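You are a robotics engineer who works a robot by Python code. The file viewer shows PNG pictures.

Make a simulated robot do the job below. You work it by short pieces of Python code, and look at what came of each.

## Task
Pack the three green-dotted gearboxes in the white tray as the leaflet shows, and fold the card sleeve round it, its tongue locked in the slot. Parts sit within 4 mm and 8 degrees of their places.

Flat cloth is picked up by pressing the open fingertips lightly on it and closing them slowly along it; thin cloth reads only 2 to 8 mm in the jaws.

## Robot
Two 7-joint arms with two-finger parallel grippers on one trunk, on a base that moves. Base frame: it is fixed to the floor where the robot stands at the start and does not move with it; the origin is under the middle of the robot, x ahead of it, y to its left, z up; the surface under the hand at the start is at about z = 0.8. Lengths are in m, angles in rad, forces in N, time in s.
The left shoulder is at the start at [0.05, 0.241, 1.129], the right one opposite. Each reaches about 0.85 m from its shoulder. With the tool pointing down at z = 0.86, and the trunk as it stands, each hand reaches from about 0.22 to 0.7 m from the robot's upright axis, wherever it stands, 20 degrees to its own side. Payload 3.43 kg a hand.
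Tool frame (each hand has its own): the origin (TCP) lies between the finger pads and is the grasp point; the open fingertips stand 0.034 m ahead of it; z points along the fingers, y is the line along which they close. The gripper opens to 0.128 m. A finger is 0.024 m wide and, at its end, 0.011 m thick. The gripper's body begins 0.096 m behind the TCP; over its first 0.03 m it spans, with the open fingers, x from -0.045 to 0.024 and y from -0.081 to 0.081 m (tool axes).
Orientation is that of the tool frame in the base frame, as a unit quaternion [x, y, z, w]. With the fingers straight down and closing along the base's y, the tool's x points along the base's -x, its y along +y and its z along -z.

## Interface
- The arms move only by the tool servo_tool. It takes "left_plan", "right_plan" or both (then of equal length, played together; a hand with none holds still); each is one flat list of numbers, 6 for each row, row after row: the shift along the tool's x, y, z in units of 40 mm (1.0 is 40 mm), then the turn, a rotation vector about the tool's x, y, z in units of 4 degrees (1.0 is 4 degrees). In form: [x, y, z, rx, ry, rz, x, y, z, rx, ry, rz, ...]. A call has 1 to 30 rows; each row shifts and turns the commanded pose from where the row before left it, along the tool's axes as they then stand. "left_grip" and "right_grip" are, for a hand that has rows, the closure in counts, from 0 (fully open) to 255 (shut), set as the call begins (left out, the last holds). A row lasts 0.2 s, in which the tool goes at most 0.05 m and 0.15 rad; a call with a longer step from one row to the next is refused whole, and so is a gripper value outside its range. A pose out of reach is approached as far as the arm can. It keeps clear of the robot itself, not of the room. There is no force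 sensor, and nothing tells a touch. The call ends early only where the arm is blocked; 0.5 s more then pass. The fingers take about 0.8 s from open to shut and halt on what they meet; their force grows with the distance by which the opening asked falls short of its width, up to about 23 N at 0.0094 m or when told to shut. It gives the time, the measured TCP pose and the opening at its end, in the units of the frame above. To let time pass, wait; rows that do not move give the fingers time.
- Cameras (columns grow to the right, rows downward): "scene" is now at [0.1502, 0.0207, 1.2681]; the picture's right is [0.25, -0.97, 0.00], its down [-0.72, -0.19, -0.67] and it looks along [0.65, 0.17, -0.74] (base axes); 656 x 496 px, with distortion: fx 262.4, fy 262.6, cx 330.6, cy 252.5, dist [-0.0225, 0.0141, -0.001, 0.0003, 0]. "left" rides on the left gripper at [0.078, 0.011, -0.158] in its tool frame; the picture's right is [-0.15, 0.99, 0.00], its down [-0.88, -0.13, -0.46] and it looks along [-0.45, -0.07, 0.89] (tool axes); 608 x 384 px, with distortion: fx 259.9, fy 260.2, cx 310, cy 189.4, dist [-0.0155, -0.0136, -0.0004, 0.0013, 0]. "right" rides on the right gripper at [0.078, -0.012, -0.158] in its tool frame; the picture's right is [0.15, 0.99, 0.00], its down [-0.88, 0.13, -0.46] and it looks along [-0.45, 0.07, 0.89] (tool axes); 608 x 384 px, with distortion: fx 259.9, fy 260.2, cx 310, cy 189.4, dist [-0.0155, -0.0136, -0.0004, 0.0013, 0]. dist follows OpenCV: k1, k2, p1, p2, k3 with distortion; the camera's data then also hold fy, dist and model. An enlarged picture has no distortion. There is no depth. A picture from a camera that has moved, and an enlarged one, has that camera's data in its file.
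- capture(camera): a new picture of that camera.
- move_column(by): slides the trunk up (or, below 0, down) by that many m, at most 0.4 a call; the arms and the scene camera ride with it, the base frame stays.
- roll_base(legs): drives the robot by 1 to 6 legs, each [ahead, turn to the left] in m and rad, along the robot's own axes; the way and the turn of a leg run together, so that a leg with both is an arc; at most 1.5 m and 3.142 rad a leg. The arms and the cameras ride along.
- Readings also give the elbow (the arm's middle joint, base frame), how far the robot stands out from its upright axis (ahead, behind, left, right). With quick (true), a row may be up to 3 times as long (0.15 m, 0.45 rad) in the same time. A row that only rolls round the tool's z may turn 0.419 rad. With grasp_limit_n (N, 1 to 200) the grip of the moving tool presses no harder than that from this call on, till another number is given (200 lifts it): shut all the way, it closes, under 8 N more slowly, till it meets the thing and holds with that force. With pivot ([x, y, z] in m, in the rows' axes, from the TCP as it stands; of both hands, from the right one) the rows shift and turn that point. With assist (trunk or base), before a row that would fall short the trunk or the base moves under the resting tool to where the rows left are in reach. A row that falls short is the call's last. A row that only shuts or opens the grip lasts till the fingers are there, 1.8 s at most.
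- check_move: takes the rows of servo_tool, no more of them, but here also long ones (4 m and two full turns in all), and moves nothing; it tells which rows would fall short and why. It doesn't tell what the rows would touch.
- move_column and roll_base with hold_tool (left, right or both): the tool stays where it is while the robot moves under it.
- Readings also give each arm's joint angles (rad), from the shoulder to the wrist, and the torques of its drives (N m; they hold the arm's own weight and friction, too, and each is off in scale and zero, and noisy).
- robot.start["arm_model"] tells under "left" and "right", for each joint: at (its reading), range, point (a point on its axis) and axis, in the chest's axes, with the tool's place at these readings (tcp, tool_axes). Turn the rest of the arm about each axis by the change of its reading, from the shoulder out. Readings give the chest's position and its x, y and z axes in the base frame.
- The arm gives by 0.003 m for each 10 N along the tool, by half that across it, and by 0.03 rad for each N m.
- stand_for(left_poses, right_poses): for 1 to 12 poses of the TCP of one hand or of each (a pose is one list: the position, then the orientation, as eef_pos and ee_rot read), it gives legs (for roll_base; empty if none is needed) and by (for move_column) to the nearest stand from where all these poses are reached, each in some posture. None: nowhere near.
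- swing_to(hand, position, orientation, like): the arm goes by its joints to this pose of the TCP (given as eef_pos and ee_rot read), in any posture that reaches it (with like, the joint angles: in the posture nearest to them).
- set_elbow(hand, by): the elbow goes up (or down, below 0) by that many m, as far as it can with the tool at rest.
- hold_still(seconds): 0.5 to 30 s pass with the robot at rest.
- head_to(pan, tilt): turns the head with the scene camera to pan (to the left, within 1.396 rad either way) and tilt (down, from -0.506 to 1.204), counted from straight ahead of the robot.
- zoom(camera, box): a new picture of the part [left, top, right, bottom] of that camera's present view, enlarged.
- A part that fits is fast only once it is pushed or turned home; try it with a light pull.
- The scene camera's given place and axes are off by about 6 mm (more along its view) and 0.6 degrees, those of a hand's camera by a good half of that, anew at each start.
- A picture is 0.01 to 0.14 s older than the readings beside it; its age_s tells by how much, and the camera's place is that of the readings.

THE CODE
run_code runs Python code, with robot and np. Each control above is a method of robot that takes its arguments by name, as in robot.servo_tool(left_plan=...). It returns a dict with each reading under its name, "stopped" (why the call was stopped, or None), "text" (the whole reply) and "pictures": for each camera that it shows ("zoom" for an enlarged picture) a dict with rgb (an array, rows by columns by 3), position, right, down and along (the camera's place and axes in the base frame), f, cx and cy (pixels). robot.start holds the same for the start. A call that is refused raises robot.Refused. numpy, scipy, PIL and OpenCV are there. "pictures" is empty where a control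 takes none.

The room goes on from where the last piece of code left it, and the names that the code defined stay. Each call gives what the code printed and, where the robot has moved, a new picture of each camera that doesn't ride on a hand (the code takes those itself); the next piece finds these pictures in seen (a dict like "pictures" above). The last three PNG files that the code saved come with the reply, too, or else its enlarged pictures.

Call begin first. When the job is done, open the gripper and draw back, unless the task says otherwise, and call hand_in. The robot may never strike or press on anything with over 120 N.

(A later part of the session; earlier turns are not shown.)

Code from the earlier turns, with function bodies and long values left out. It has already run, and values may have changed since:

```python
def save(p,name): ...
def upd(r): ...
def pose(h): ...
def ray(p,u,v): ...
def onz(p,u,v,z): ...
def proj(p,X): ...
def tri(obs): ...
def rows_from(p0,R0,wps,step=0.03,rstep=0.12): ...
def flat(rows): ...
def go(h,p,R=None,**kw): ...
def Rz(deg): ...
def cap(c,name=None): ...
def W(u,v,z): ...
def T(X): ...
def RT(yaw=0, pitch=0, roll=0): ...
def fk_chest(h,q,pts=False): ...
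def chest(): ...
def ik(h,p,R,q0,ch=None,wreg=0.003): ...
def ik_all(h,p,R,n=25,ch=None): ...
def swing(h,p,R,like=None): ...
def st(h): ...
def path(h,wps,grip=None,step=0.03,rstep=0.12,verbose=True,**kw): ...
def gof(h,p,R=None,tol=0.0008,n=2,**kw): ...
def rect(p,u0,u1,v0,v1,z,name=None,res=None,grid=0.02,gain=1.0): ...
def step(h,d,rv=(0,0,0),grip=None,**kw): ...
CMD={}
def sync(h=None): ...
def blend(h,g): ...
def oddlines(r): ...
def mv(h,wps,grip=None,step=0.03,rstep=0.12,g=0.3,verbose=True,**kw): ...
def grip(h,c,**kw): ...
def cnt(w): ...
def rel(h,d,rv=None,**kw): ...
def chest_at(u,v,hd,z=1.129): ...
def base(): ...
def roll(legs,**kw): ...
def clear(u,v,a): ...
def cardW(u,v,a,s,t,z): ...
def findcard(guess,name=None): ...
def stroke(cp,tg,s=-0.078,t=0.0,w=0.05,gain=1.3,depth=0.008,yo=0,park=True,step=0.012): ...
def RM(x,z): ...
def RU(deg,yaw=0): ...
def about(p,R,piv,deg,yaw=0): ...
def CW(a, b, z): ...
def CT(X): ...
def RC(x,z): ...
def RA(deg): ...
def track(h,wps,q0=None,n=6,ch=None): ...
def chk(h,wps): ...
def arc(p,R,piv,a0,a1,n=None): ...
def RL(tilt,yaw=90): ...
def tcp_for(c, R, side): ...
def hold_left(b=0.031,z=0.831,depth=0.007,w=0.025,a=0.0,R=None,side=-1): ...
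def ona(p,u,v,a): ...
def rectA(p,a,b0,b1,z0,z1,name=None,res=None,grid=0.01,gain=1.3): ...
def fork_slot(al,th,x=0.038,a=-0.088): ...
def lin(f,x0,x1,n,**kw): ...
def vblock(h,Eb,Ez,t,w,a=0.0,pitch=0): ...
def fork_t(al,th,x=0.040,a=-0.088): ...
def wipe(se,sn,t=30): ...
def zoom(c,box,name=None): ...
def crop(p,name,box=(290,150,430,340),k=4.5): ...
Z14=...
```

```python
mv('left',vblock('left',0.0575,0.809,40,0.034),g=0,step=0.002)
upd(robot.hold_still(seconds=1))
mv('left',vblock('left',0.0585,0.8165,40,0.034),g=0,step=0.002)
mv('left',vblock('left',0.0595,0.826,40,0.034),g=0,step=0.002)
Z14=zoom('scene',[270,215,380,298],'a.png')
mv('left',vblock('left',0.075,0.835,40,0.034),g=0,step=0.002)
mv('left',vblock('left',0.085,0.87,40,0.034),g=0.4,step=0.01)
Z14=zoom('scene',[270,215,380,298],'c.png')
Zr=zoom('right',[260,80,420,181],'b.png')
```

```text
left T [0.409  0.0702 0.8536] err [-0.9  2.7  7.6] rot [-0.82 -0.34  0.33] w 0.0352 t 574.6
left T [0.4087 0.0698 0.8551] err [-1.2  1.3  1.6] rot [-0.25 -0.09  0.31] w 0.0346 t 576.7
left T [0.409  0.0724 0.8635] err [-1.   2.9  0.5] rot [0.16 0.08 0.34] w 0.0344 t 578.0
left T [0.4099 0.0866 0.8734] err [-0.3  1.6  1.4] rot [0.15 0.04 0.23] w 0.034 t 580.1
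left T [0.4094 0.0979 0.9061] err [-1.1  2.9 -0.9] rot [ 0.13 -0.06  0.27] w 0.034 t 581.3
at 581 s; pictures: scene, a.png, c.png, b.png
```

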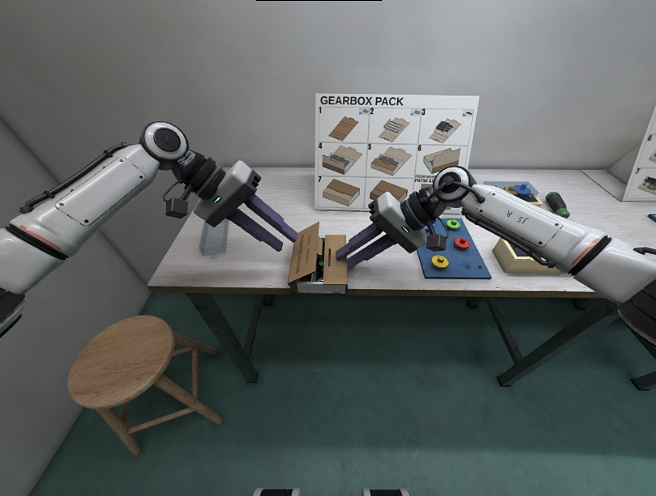

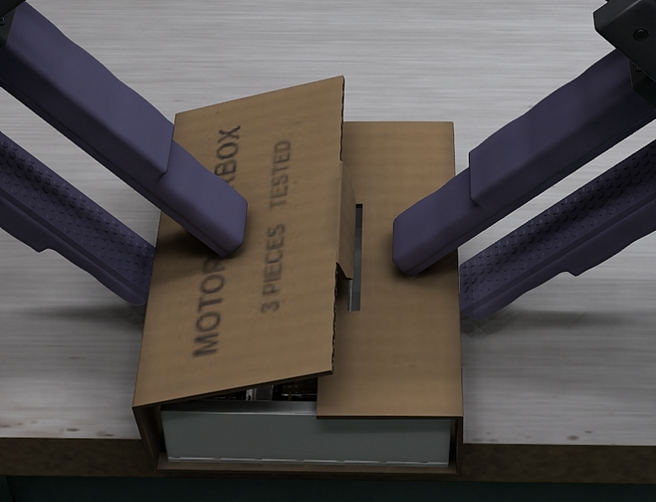

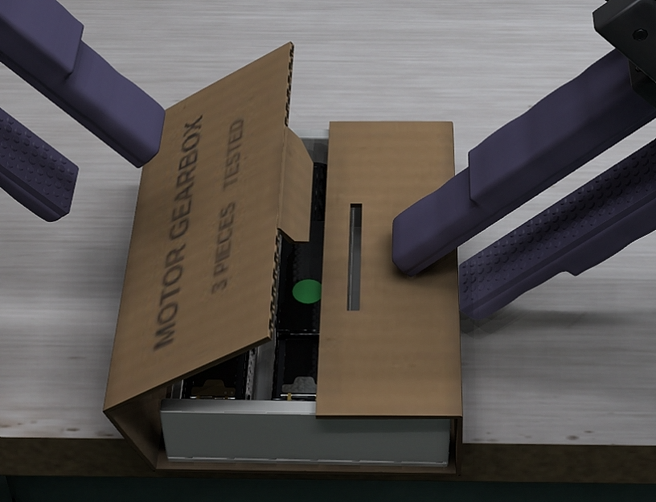

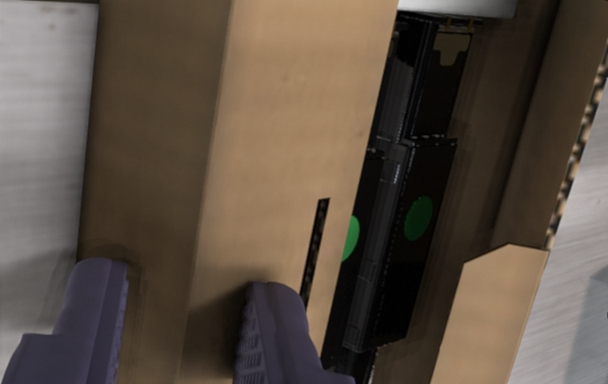

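```python
def ang(p,q): return np.degrees(np.arctan2(q[2]-p[2],q[1]-p[1]))
P=[ona(Z14,*uv,-0.075) for uv in [(157,469),(105,409),(271,338)]]
Tg=[ona(Z14,*uv,a) for uv,a in [((279,230),-0.026),((309,241),-0.020)]]
print(np.array(P),np.array(Tg)); al=ang(P[0],P[1]); be=ang(P[1],P[2]); print('wall',al,'top',be-al,'tongue',(ang(*Tg)%360)-be)
upd(robot.hold_still(seconds=10))
Z14=zoom('scene',[270,215,380,298],'c.png')
```

```text
[[-0.075   0.0562  0.8036]
 [-0.075   0.071   0.8387]
 [-0.075   0.0114  0.8791]] [[-0.026   0.0121  0.8796]
 [-0.02    0.0021  0.8681]]
wall 66.99858809130576 top 78.84369811997122 tongue 83.48014292376865
at 591 s; pictures: scene, c.png
```

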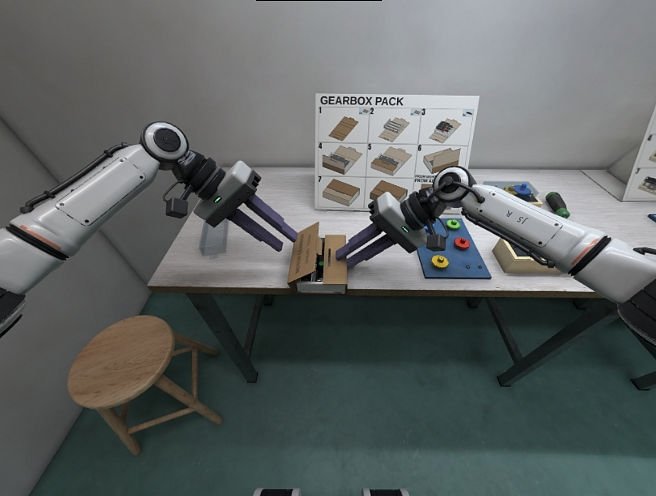

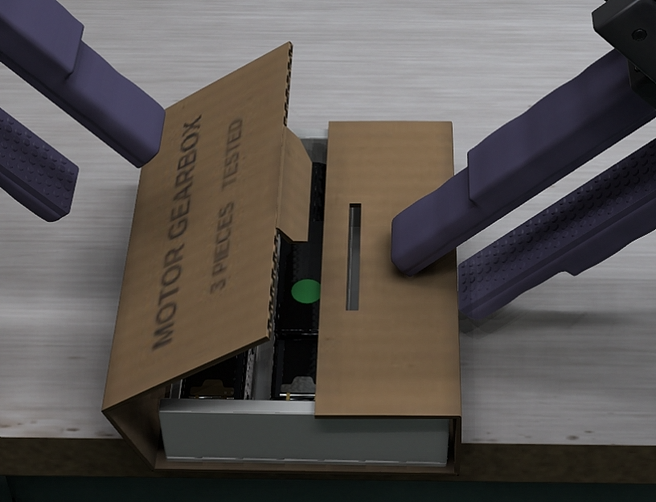

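```python
mv('left',vblock('left',0.095,0.86,40,0.07),grip=cnt(0.07),g=0.3)
mv('left',vblock('left',0.083,0.824,40,0.07),step=0.008,g=0.2)
mv('left',vblock('left',0.0605,0.824,40,0.07),step=0.003,g=0)
for w in [0.062,0.054,0.046,0.04,0.034]:
    mv('left',vblock('left',0.0595,0.824,40,w),g=0,verbose=False); r=grip('left',cnt(w))
Z14=zoom('scene',[270,215,380,298],'a.png'); crop(Z14,'c.png')
```

```text
left T [0.4111 0.0933 0.9097] err [0.7 2.1 1.2] rot [ 0.14 -0.04 -0.34] w 0.07 t 592.1
left T [0.4081 0.0798 0.8728] err [-2.   0.6  0.3] rot [ 0.14 -0.04 -0.34] w 0.07 t 593.5
left T [0.4112 0.0577 0.8733] err [1.6 1.  0.8] rot [0.32 0.31 0.37] w 0.0704 t 595.4
grip left 0.0627 [0.4092 0.0583 0.8715]
grip left 0.055 [0.4107 0.0622 0.8675]
grip left 0.0461 [0.4111 0.0643 0.864 ]
grip left 0.0406 [0.4087 0.0657 0.8649]
grip left 0.0348 [0.4103 0.0693 0.8618]
at 602 s; pictures: scene, a.png, c.png
```

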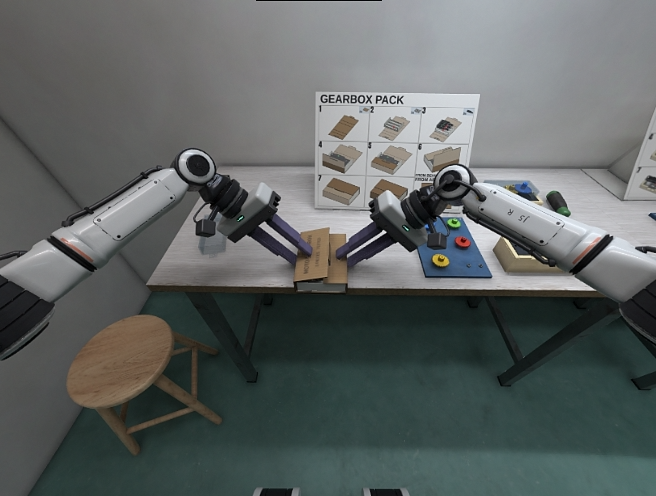

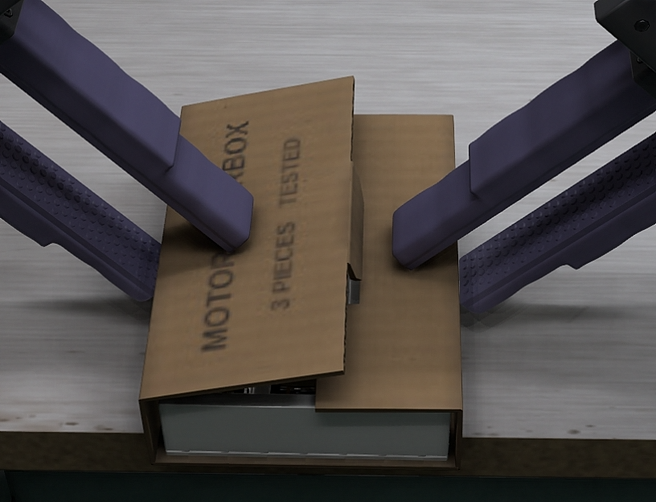

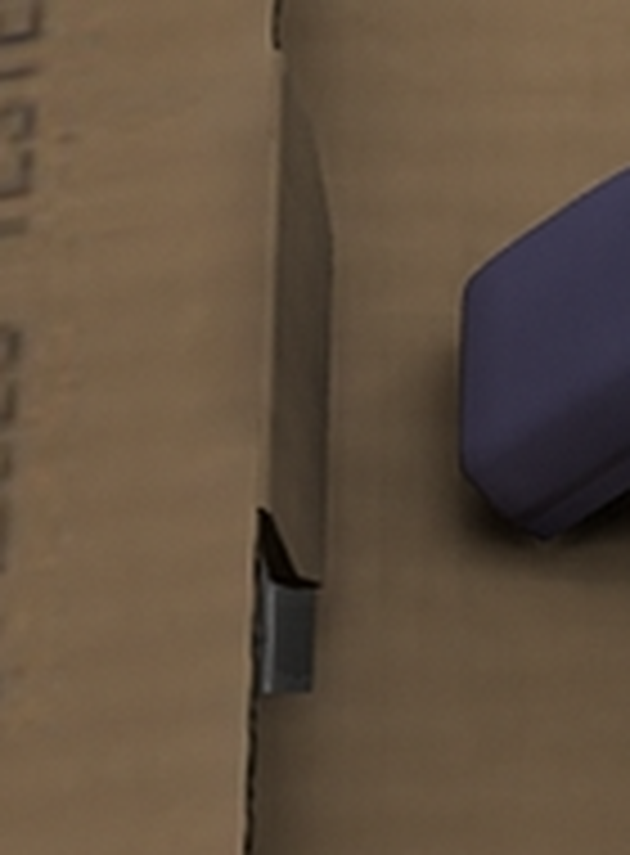

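```python
mv('left',vblock('left',0.0610,0.8228,40,0.034),g=0)
Z14=zoom('scene',[270,215,380,298]); crop(Z14,'a.png')
Zr=zoom('right',[290,110,392,174],'b.png')
```

```text
left T [0.4108 0.0709 0.8619] err [ 0.9 -0.1  2.1] rot [0.19 0.22 0.05] w 0.0347 t 603.4
at 603 s; pictures: scene, a.png, b.png
```

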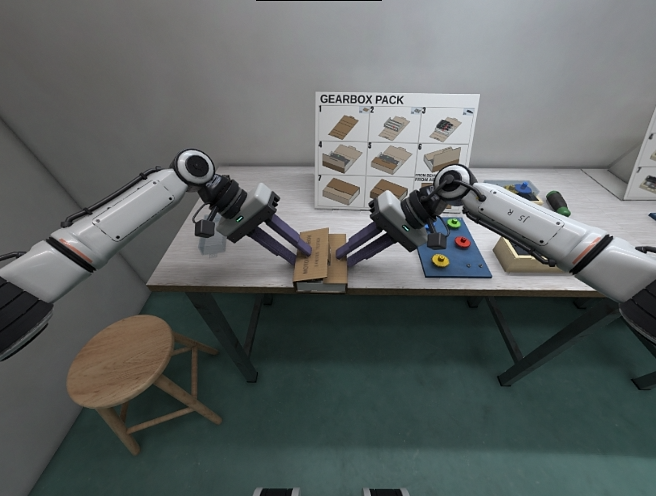

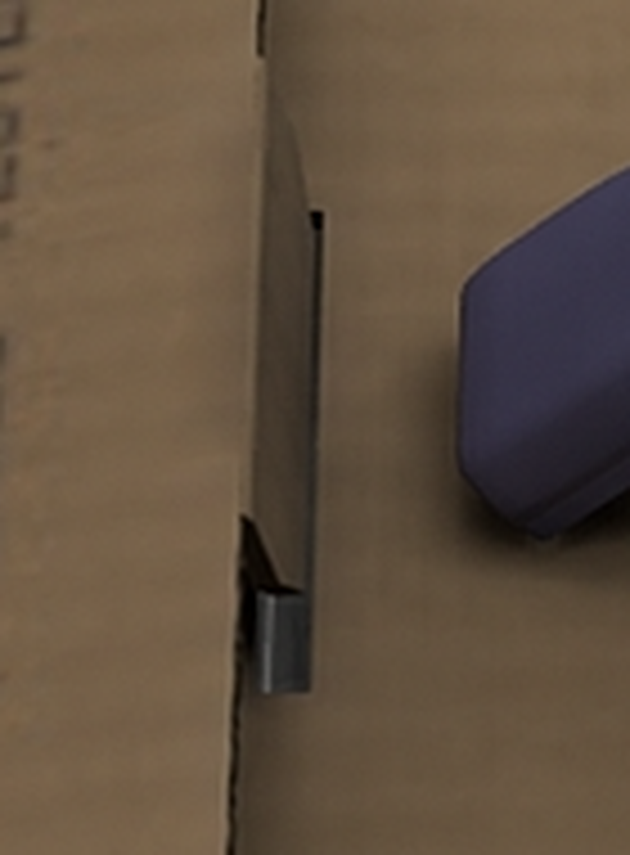

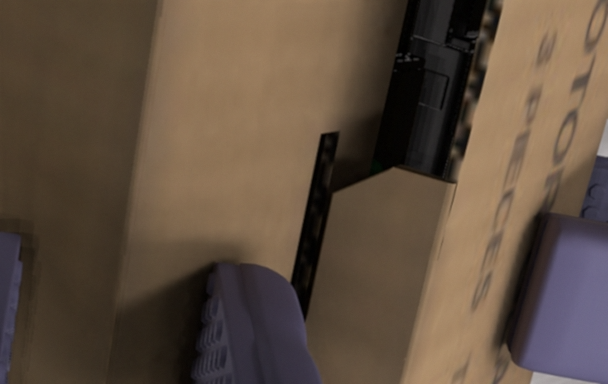

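```python
mv('left',vblock('left',0.0602,0.8205,40,0.034),g=0)
Z14=zoom('scene',[270,215,380,298]); crop(Z14,'a.png')
mv('left',vblock('left',0.0595,0.8185,40,0.034),g=0); st('left')
Z14=zoom('scene',[270,215,380,298]); crop(Z14,'c.png')
Zr=zoom('right',[290,110,392,174],'b.png')
```

```text
left T [0.4105 0.0714 0.8587] err [0.5 1.2 1.2] rot [0.05 0.29 0.17] w 0.0347 t 603.9
left T [0.409  0.0711 0.8562] err [-1.   1.6  0.7] rot [0.05 0.29 0.17] w 0.0349 t 604.5
left T [0.409  0.0711 0.8562] w 0.0349 q [1.105, 0.513, -1.025, 1.203, 1.693, -1.344, 0.487] tq [13.28, 0.07, 4.44, 2.39, 0.63, -0.03, -0.01]
at 605 s; pictures: scene, a.png, c.png, b.png
```

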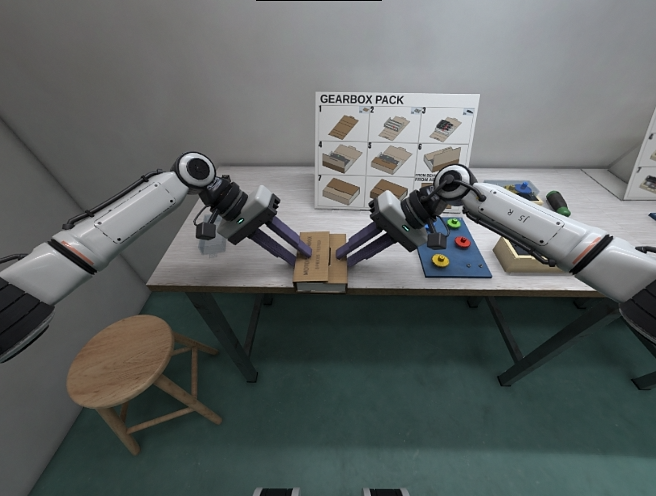

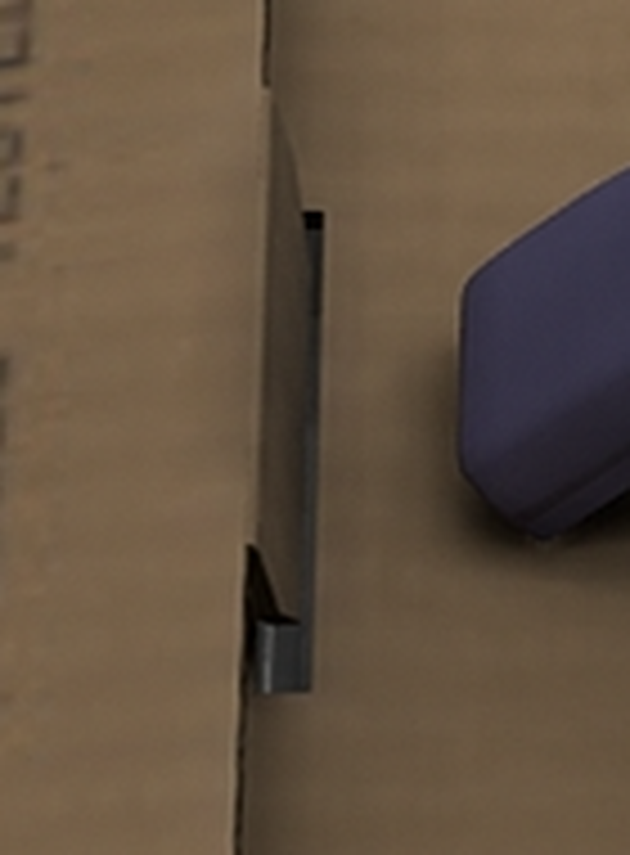

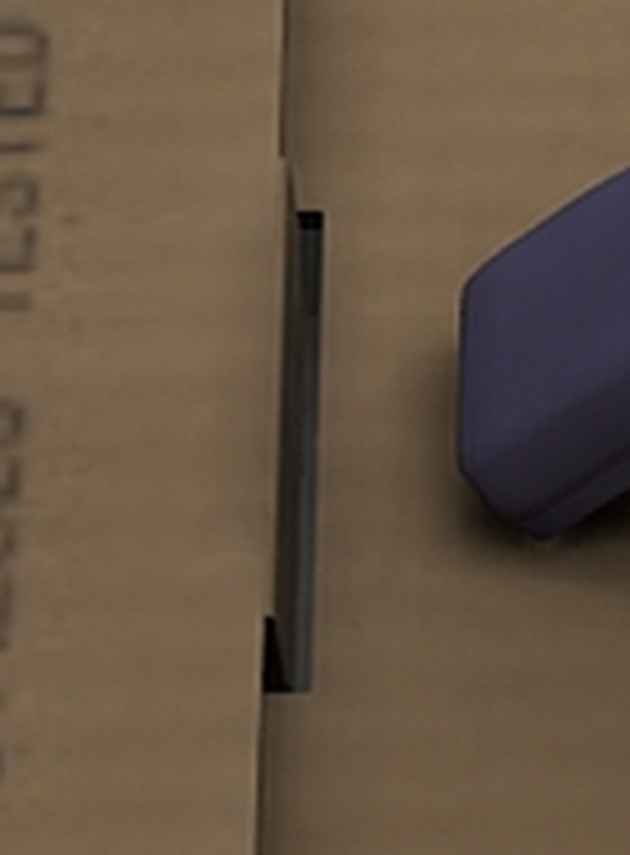

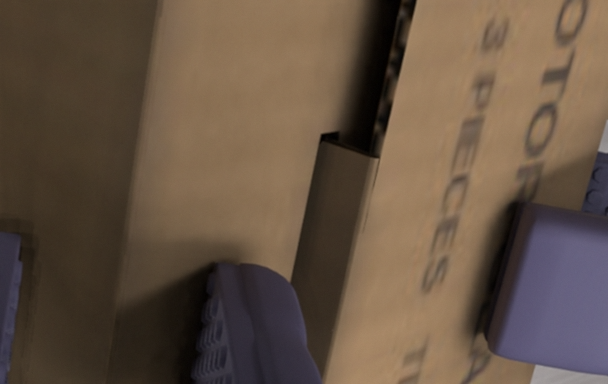

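```python
def vI(Ib,Iz,t,w):
    tr=np.radians(t); return vblock('left',Ib+w*np.cos(tr),Iz-w*np.sin(tr),t,w)
mv('left',vblock('left',0.0585,0.8135,40,0.034),g=0,step=0.0015); st('left')
Ib=0.0585-0.034*np.cos(np.radians(40)); Iz=0.8135+0.034*np.sin(np.radians(40)); print(Ib,Iz)
mv('left',[vI(Ib+0.002*k,Iz,40-18*k,0.034) for k in np.linspace(0,1,7)[1:]],g=0); st('left')
Z14=zoom('scene',[270,215,380,298],'a.png')
mv('left',vI(Ib+0.003,Iz+0.0075,22,0.034),g=0,step=0.001); st('left')
upd(robot.hold_still(seconds=1))
Z14=zoom('scene',[270,215,380,298],'c.png')
Zr=zoom('right',[260,80,420,181],'b.png')
```

```text
left T [0.4093 0.068  0.8532] err [-0.6 -0.6  2.7] rot [ 0.03 -0.01  0.01] w 0.0357 t 605.8
left T [0.4093 0.068  0.8532] w 0.0357 q [1.098, 0.508, -1.025, 1.201, 1.689, -1.335, 0.483] tq [11.29, 0.06, 3.2, 2.67, 0.3, -0.02, -0.07]
0.03245448893395475 0.8353547787293424
left T [0.4101 0.0626 0.8634] err [ 0.3 -1.6  2.9] rot [-0.44 -0.12  0.09] w 0.0353 t 607.3
left T [0.4101 0.0626 0.8634] w 0.0353 q [1.251, 0.419, -1.161, 1.223, 1.501, -1.466, 0.696] tq [12.91, 1.29, 3.48, 0.95, -0.53, -0.58, 0.04]
left T [0.4101 0.0649 0.868 ] err [ 0.2 -0.2 -0. ] rot [0.18 0.01 0.16] w 0.0341 t 609.2
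left T [0.4101 0.0649 0.868 ] w 0.0341 q [1.262, 0.419, -1.162, 1.223, 1.499, -1.48, 0.702] tq [15.93, -0.3, 5.59, 1.47, 0.26, 0.29, 0.02]
at 610 s; pictures: scene, a.png, c.png, b.png
```

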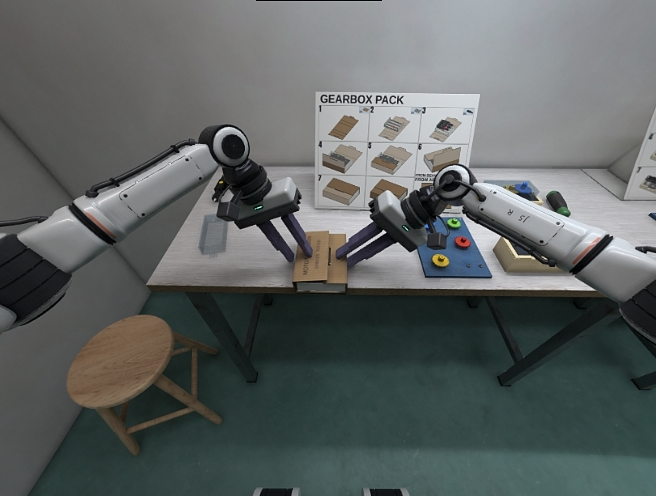

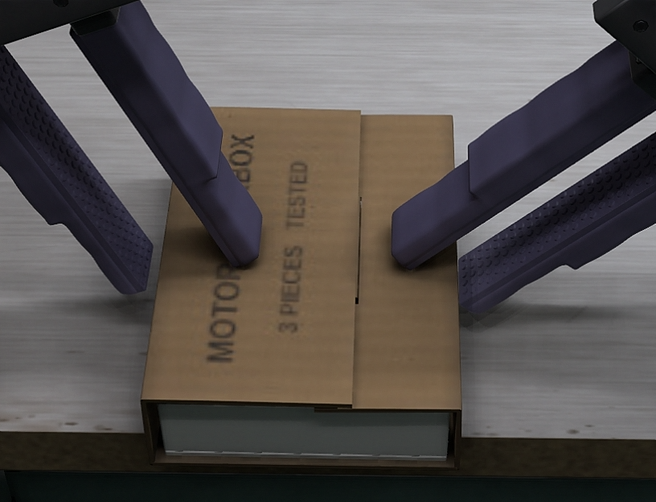

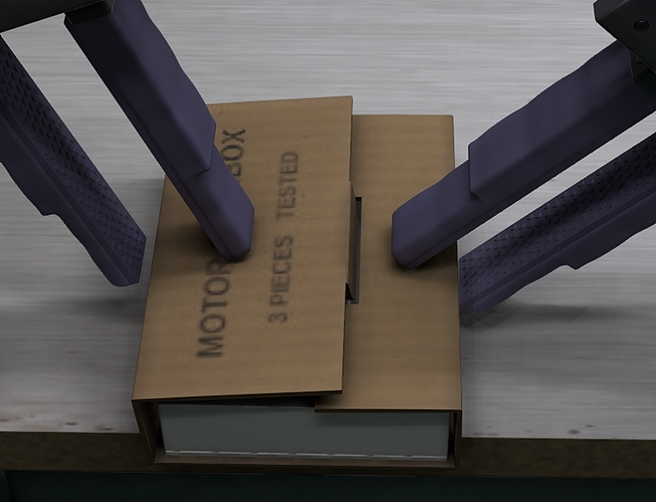

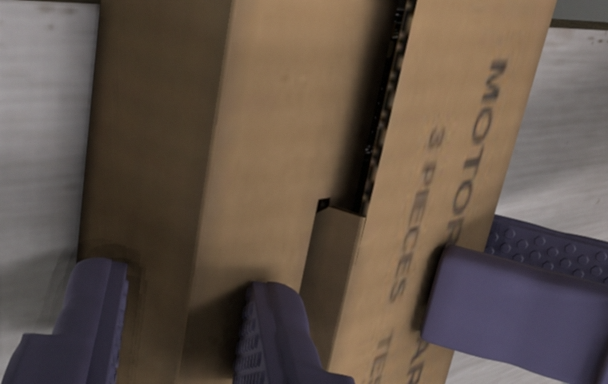

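```python
mv('left',vI(Ib+0.003,0.849,22,0.034),g=0.3,step=0.0015)
Z14=zoom('scene',[270,215,380,298],'a.png')
mv('left',vI(-0.004,0.853,22,0.034),g=0.3,step=0.006)
Z14=zoom('scene',[270,215,380,298],'b.png')
```

```text
left T [0.4112 0.0656 0.8736] err [ 1.4  0.5 -0.6] rot [0.18 0.01 0.16] w 0.0341 t 611.3
left T [0.411  0.0394 0.8766] err [ 2.  13.7 -1.6] rot [2.79 0.08 0.87] w 0.0395 t 613.3
at 613 s; pictures: scene, a.png, b.png
```

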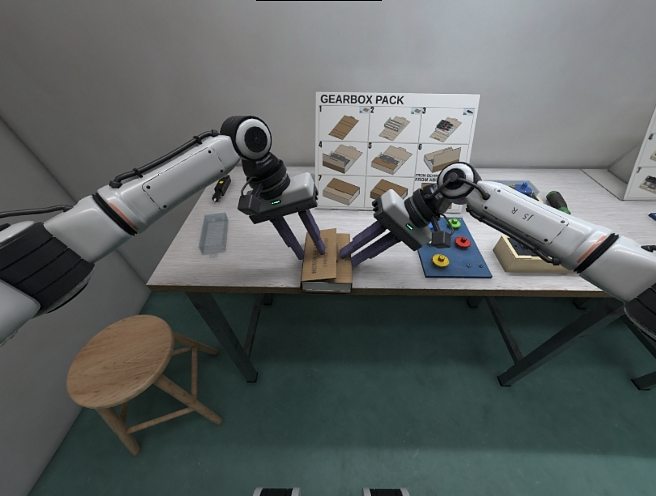

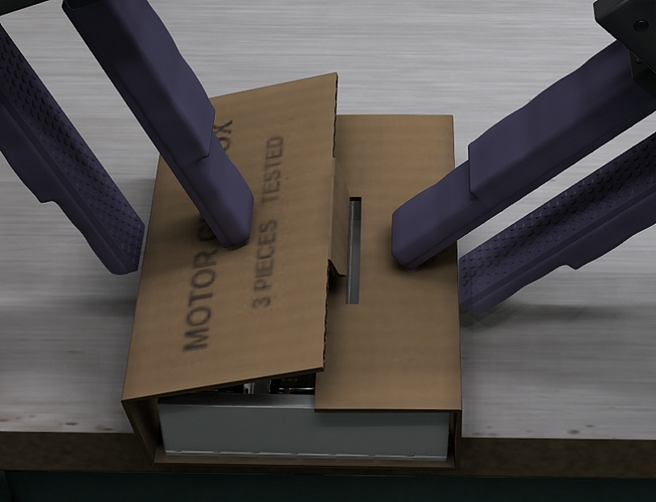

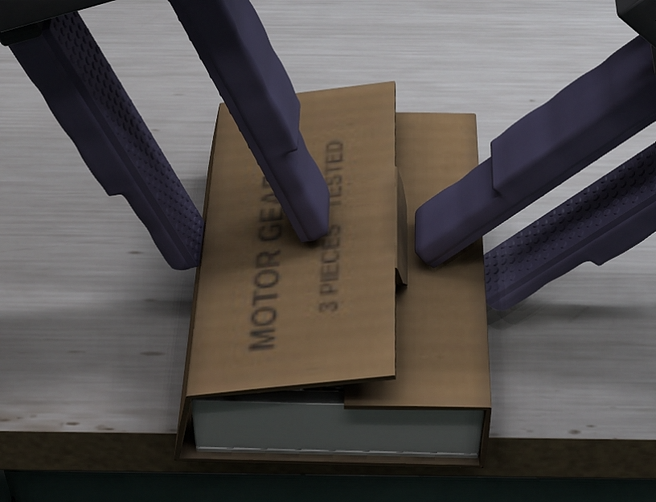

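```python
st('left'); st('right')
mv('left',vI(0.02,0.856,22,0.034),g=0,step=0.003)
mv('left',vI(0.05,0.865,25,0.034),g=0,step=0.003)
mv('left',vI(0.075,0.90,35,0.034),g=0.7,step=0.01)
st('left'); st('right'); print(T(CMD['right'][0]))
Z14=zoom('scene',[270,215,380,298],'a.png')
rectA(Z14,-0.075,-0.08,0.09,0.78,0.90,'b.png',gain=1.5)
```

```text
left T [0.411  0.0394 0.8766] w 0.0395 q [1.299, 0.332, -1.178, 1.187, 1.459, -1.513, 0.773] tq [15.72, -12.39, 8.14, 7.9, 5.0, 3.95, 0.05]
right T [ 0.4109 -0.074   0.8536] w 0.0252 q [1.176, 0.543, -1.23, 1.246, -1.299, 1.138, -2.609] tq [7.79, -6.04, 1.95, 3.02, 0.76, -1.29, -0.06]
left T [0.409  0.0442 0.8816] err [-0.5 -5.5  0.4] rot [-0.97  0.2  -0.06] w 0.0346 t 615.2
left T [0.4089 0.0742 0.8886] err [-1.3 -6.8 -0. ] rot [-0.74  0.09 -0.17] w 0.0345 t 617.7
left T [0.4099 0.1064 0.9185] err [-0.9 -3.2  0.4] rot [-0.81 -0.03  0.02] w 0.0345 t 619.2
left T [0.4099 0.1064 0.9185] w 0.0345 q [1.218, 0.569, -1.0, 1.246, 1.698, -1.487, 0.555] tq [15.03, 1.53, 5.88, 2.21, 0.59, 0.39, -0.03]
right T [ 0.4107 -0.0672  0.8517] w 0.0256 q [1.173, 0.532, -1.232, 1.244, -1.299, 1.126, -2.609] tq [8.78, -0.2, 1.9, 0.56, -0.38, 0.13, 0.02]
[ 0.4071 -0.0656  0.8427]
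at 619 s; pictures: scene, a.png, b.png
```

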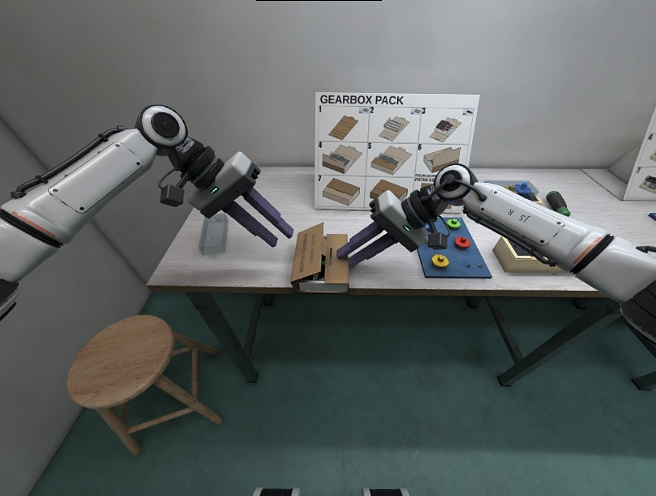

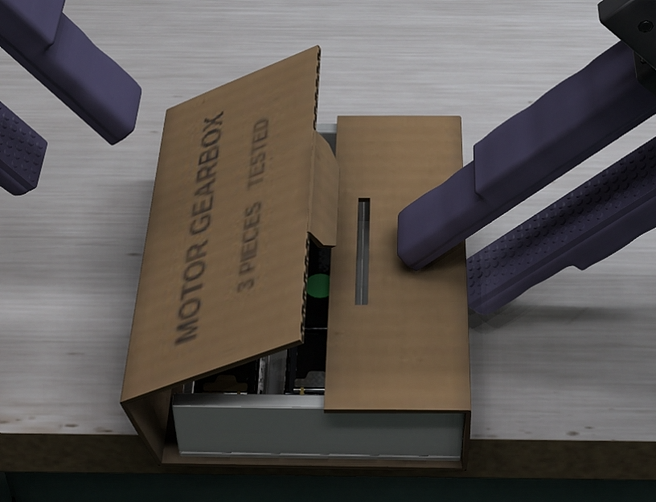

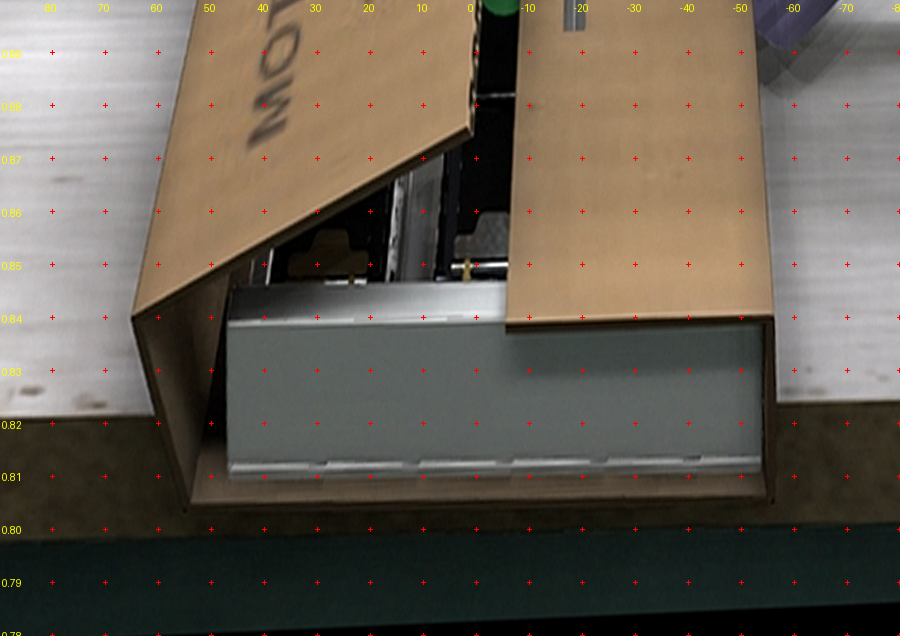

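```python
mv('left',vblock('left',0.095,0.86,40,0.066),grip=cnt(0.066),g=0.6)
mv('left',vblock('left',0.080,0.8225,40,0.066),step=0.008,g=0.5)
mv('left',vblock('left',0.0585,0.8225,40,0.066),step=0.003,g=0)
mv('left',[vblock('left',0.0585,0.8225,t,0.066) for t in (38,36,34,32)],g=0); st('left')
Z14=zoom('scene',[270,215,380,298],'a.png'); crop(Z14,'c.png')
```

```text
left T [0.4108 0.0907 0.9085] err [ 0.3 -2.   1.2] rot [-0.44  0.2  -0.01] w 0.0656 t 620.0
left T [0.4093 0.077  0.8685] err [-0.8 -0.7 -1.3] rot [-0.27  0.31  0.04] w 0.0656 t 622.3
left T [0.4089 0.0565 0.8694] err [-0.8  0.3 -0.4] rot [ 0.32  0.15 -0.07] w 0.0658 t 624.3
left T [0.4091 0.0495 0.8685] err [-0.4 -0.2 -0.3] rot [ 0.25 -0.03 -0.23] w 0.0657 t 625.4
left T [0.4091 0.0495 0.8685] w 0.0657 q [1.196, 0.445, -1.098, 1.22, 1.593, -1.395, 0.621] tq [16.36, -0.56, 5.94, 2.24, 0.56, 0.62, 0.02]
at 625 s; pictures: scene, a.png, c.png
```

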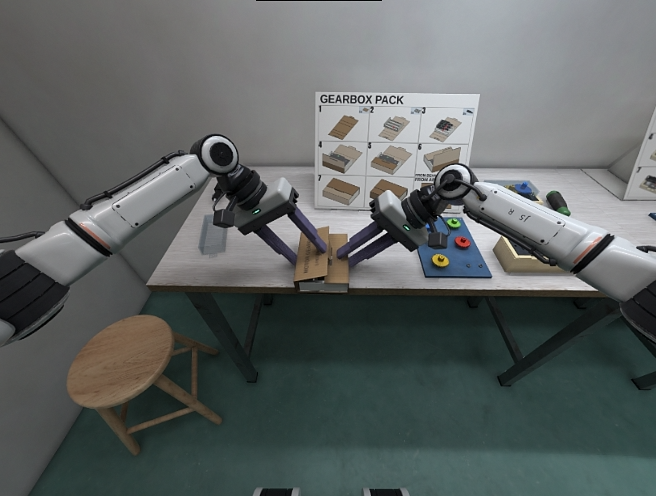

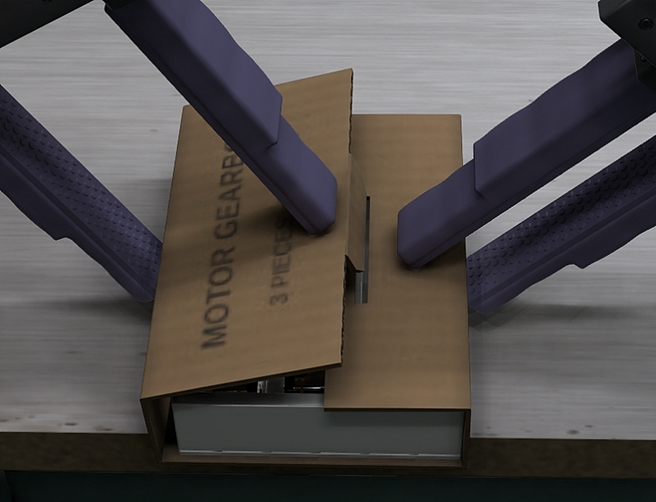

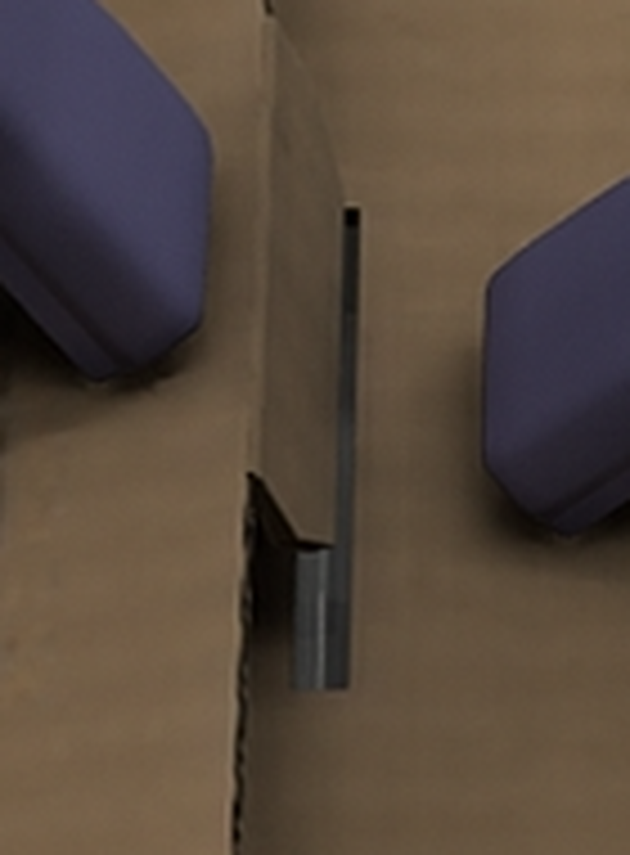

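```python
mv('left',[vblock('left',0.0585,0.8225,t,0.066) for t in (30,28)],g=0)
Z14=zoom('scene',[270,215,380,298]); crop(Z14,'a.png')
mv('left',[vblock('left',0.0585,0.8225,t,0.066) for t in (26,24,22)],g=0); st('left')
Z14=zoom('scene',[270,215,380,298]); crop(Z14,'c.png')
Zr=zoom('right',[290,110,392,174],'b.png')
```

```text
left T [0.41   0.0451 0.8692] err [ 0.6 -1.5  1.2] rot [ 0.1   0.02 -0.07] w 0.0657 t 626.6
left T [0.4093 0.0404 0.8695] err [-0.1 -1.4  3.1] rot [-0.54 -0.6  -0.04] w 0.0659 t 627.5
left T [0.4093 0.0404 0.8695] w 0.0659 q [1.269, 0.375, -1.175, 1.218, 1.492, -1.456, 0.733] tq [12.85, -1.01, 3.1, 2.04, 0.09, -0.17, 0.02]
at 628 s; pictures: scene, a.png, c.png, b.png
```

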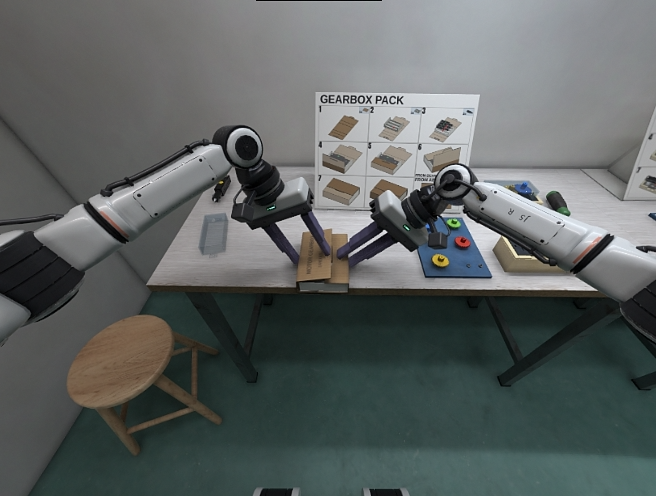

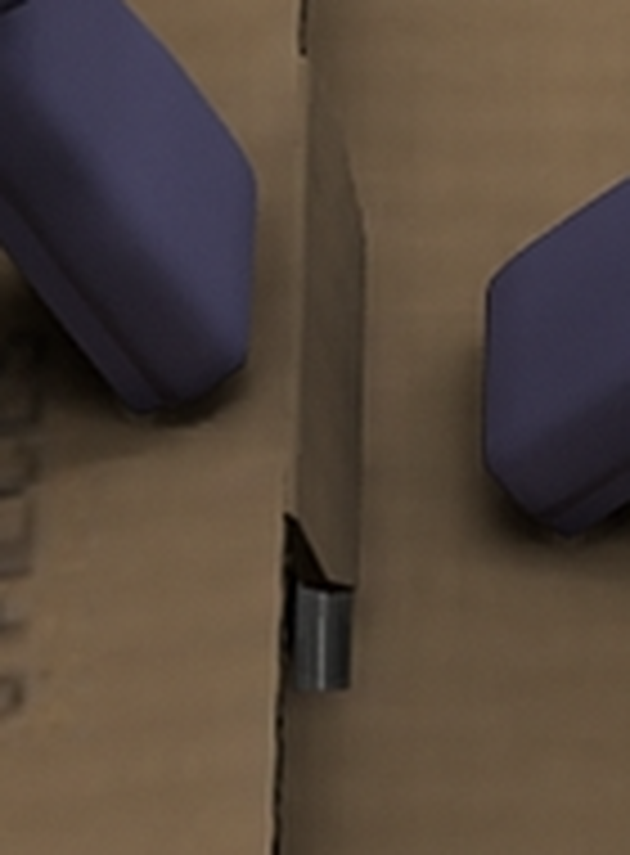

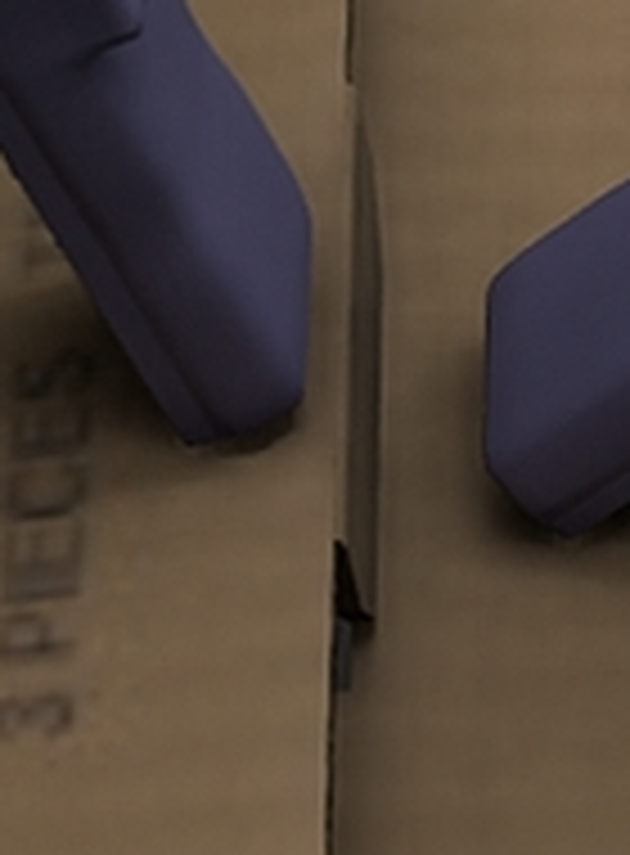

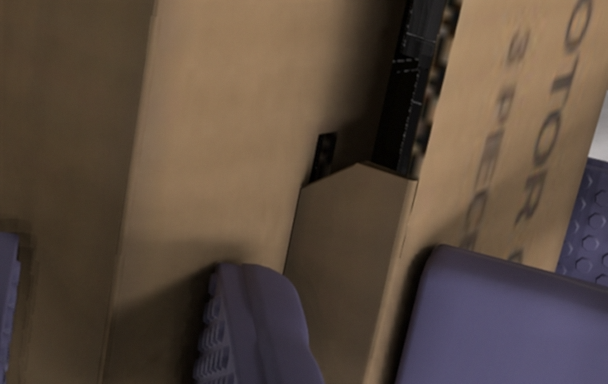

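```python
mv('left',vblock('left',0.0585,0.8275,22,0.066),g=0,step=0.002)
mv('left',vblock('left',0.0605,0.8275,22,0.066),g=0,step=0.002); st('left')
Z14=zoom('scene',[270,215,380,298]); crop(Z14,'c.png')
```

```text
left T [0.4111 0.0416 0.8717] err [ 1.7 -0.2  0.3] rot [ 0.07 -0.08 -0.42] w 0.0659 t 629.0
left T [0.4091 0.0427 0.872 ] err [-0.3 -1.1  0.6] rot [ 0.07 -0.1  -0.53] w 0.0659 t 629.9
left T [0.4091 0.0427 0.872 ] w 0.0659 q [1.276, 0.37, -1.173, 1.204, 1.496, -1.475, 0.721] tq [15.42, 0.25, 5.32, 1.72, 0.28, 0.12, 0.03]
at 630 s; pictures: scene, c.png
```

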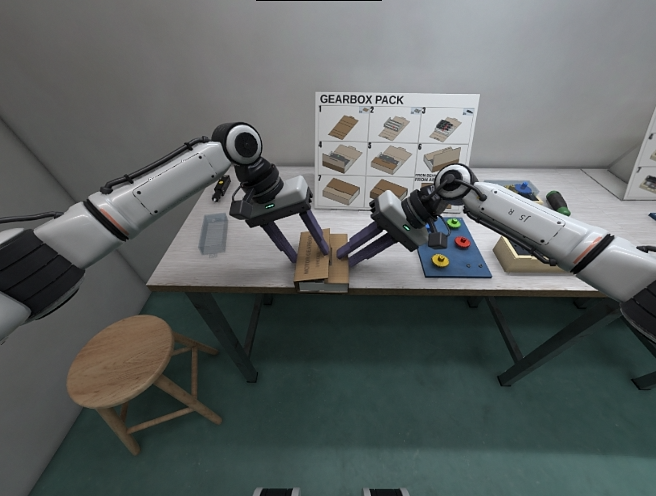

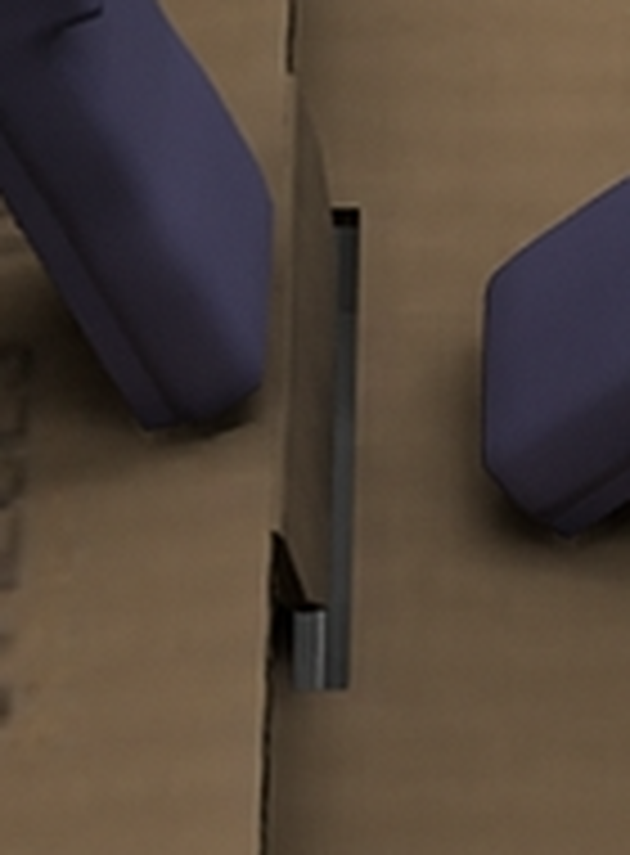

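```python
mv('left',vblock('left',0.0597,0.8225,22,0.066),g=0,step=0.0015); st('left')
Z14=zoom('scene',[270,215,380,298]); crop(Z14,'c.png')
Zr=zoom('right',[290,110,392,174],'b.png')
```

```text
left T [0.4076 0.0427 0.8645] err [-1.8 -0.3 -1.9] rot [ 0.07 -0.1  -0.53] w 0.0659 t 631.0
left T [0.4076 0.0427 0.8645] w 0.0659 q [1.265, 0.372, -1.176, 1.21, 1.491, -1.466, 0.723] tq [15.02, 0.46, 5.24, 2.02, 0.28, 0.16, -0.05]
at 631 s; pictures: scene, c.png, b.png
```

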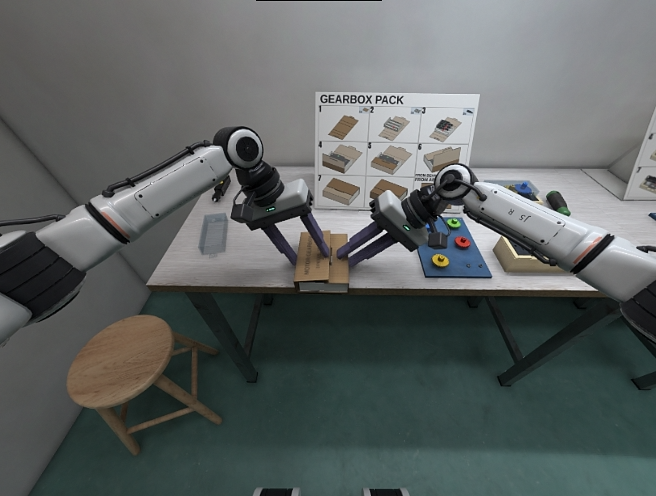

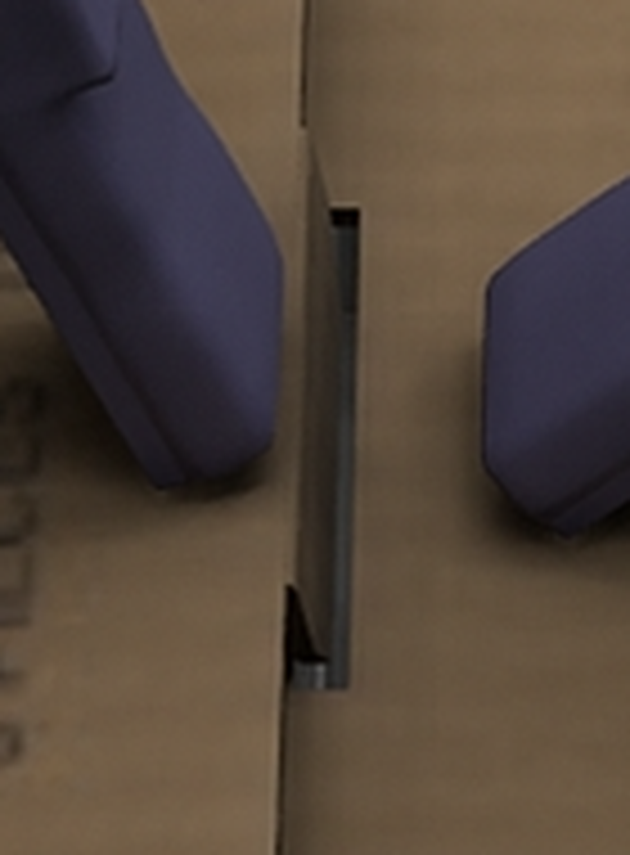

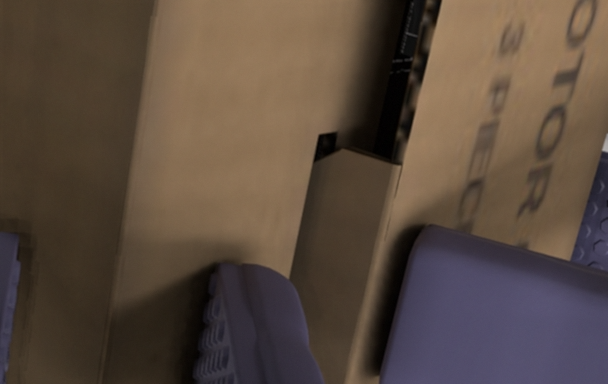

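```python
Ib=0.0597-0.066*np.cos(np.radians(22)); print(Ib)
mv('left',[vI(Ib-0.001,0.8425,20,0.066),vI(Ib-0.002,0.8375,17,0.066)],g=0,step=0.0015); st('left')
Z14=zoom('scene',[270,215,380,298],'a.png')
mv('left',vI(Ib-0.002,0.824,17,0.066),g=0,step=0.002); st('left'); st('right')
upd(robot.hold_still(seconds=2))
Z14=zoom('scene',[270,215,380,298],'c.png')
Zr=zoom('right',[260,60,420,161],'b.png')
```

```text
-0.0014941344014079705
left T [0.4086 0.0409 0.8618] err [-0.7  1.7  1.4] rot [-0.26 -0.29 -0.06] w 0.0659 t 632.5
left T [0.4086 0.0409 0.8618] w 0.0659 q [1.293, 0.328, -1.216, 1.189, 1.442, -1.497, 0.764] tq [13.36, -0.31, 4.07, 1.36, 0.03, 0.16, -0.05]
left T [0.4085 0.0394 0.8591] err [-0.8  0.2 12.2] rot [-1.76 -0.16 -0.51] w 0.0659 t 634.1
left T [0.4085 0.0394 0.8591] w 0.0659 q [1.279, 0.333, -1.203, 1.18, 1.45, -1.484, 0.738] tq [4.83, -0.92, -1.15, -0.68, -1.59, 0.73, 0.07]
right T [ 0.4105 -0.0671  0.8517] w 0.0256 q [1.173, 0.532, -1.232, 1.243, -1.3, 1.124, -2.609] tq [9.12, -0.07, 1.81, 1.86, 0.16, 0.52, -0.06]
at 636 s; pictures: scene, a.png, c.png, b.png
```

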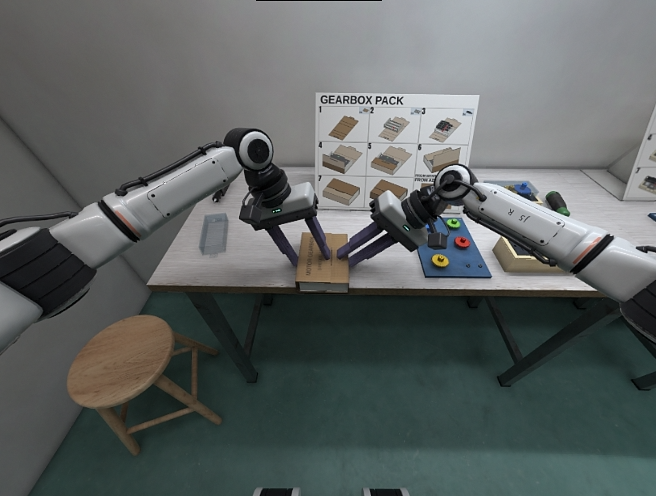

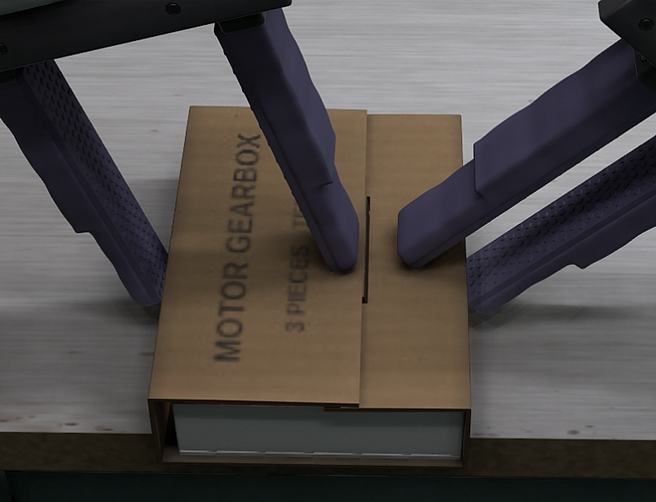

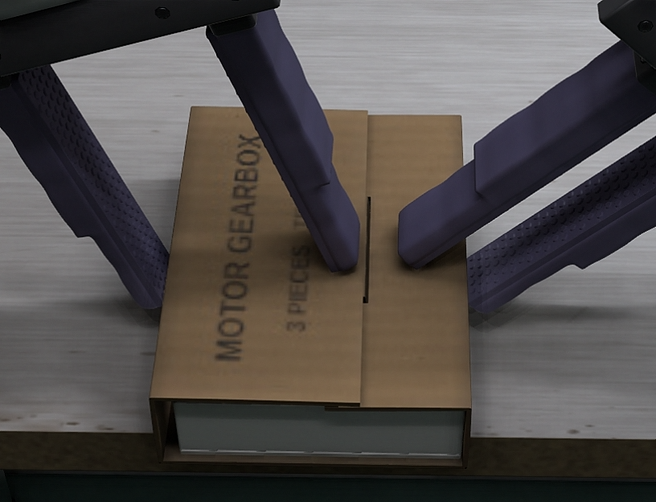

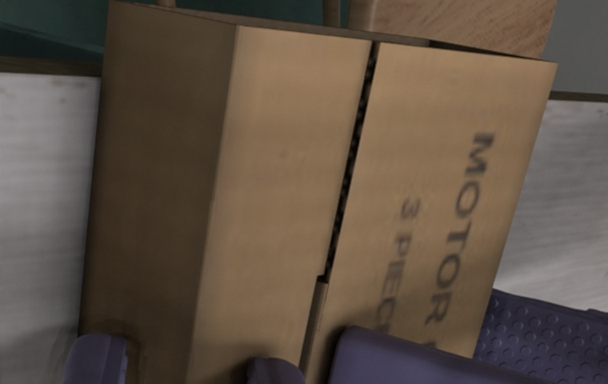

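```python
mv('left',vI(Ib-0.001,0.8365,15,0.066),g=0,step=0.002)
mv('left',vI(Ib+0.002,0.838,13,0.066),g=0,step=0.001); st('left')
Z14=zoom('scene',[270,215,380,298],'a.png')
mv('left',vI(Ib+0.002,0.843,13,0.066),g=0,step=0.001); st('left')
upd(robot.hold_still(seconds=1))
Z14=zoom('scene',[270,215,380,298],'c.png')
Zr=zoom('right',[260,60,420,161],'b.png')
```

```text
left T [0.4088 0.039  0.863 ] err [-0.5 -0.4  2.2] rot [-0.39 -0.42 -0.22] w 0.0662 t 637.7
left T [0.4087 0.04   0.8654] err [-0.7 -1.5  1.7] rot [-0.48 -0.18 -0.17] w 0.0658 t 638.8
left T [0.4087 0.04   0.8654] w 0.0658 q [1.319, 0.298, -1.237, 1.173, 1.412, -1.541, 0.787] tq [15.0, 1.13, 4.25, 1.2, -0.39, -0.54, -0.08]
left T [0.4075 0.0411 0.8687] err [-1.8 -0.4 -0. ] rot [ 0.03 -0.05 -0.2 ] w 0.0656 t 640.1
left T [0.4075 0.0411 0.8687] w 0.0656 q [1.337, 0.3, -1.258, 1.171, 1.429, -1.538, 0.791] tq [15.5, 0.05, 5.66, 1.84, 0.18, 0.08, 0.06]
at 641 s; pictures: scene, a.png, c.png, b.png
```

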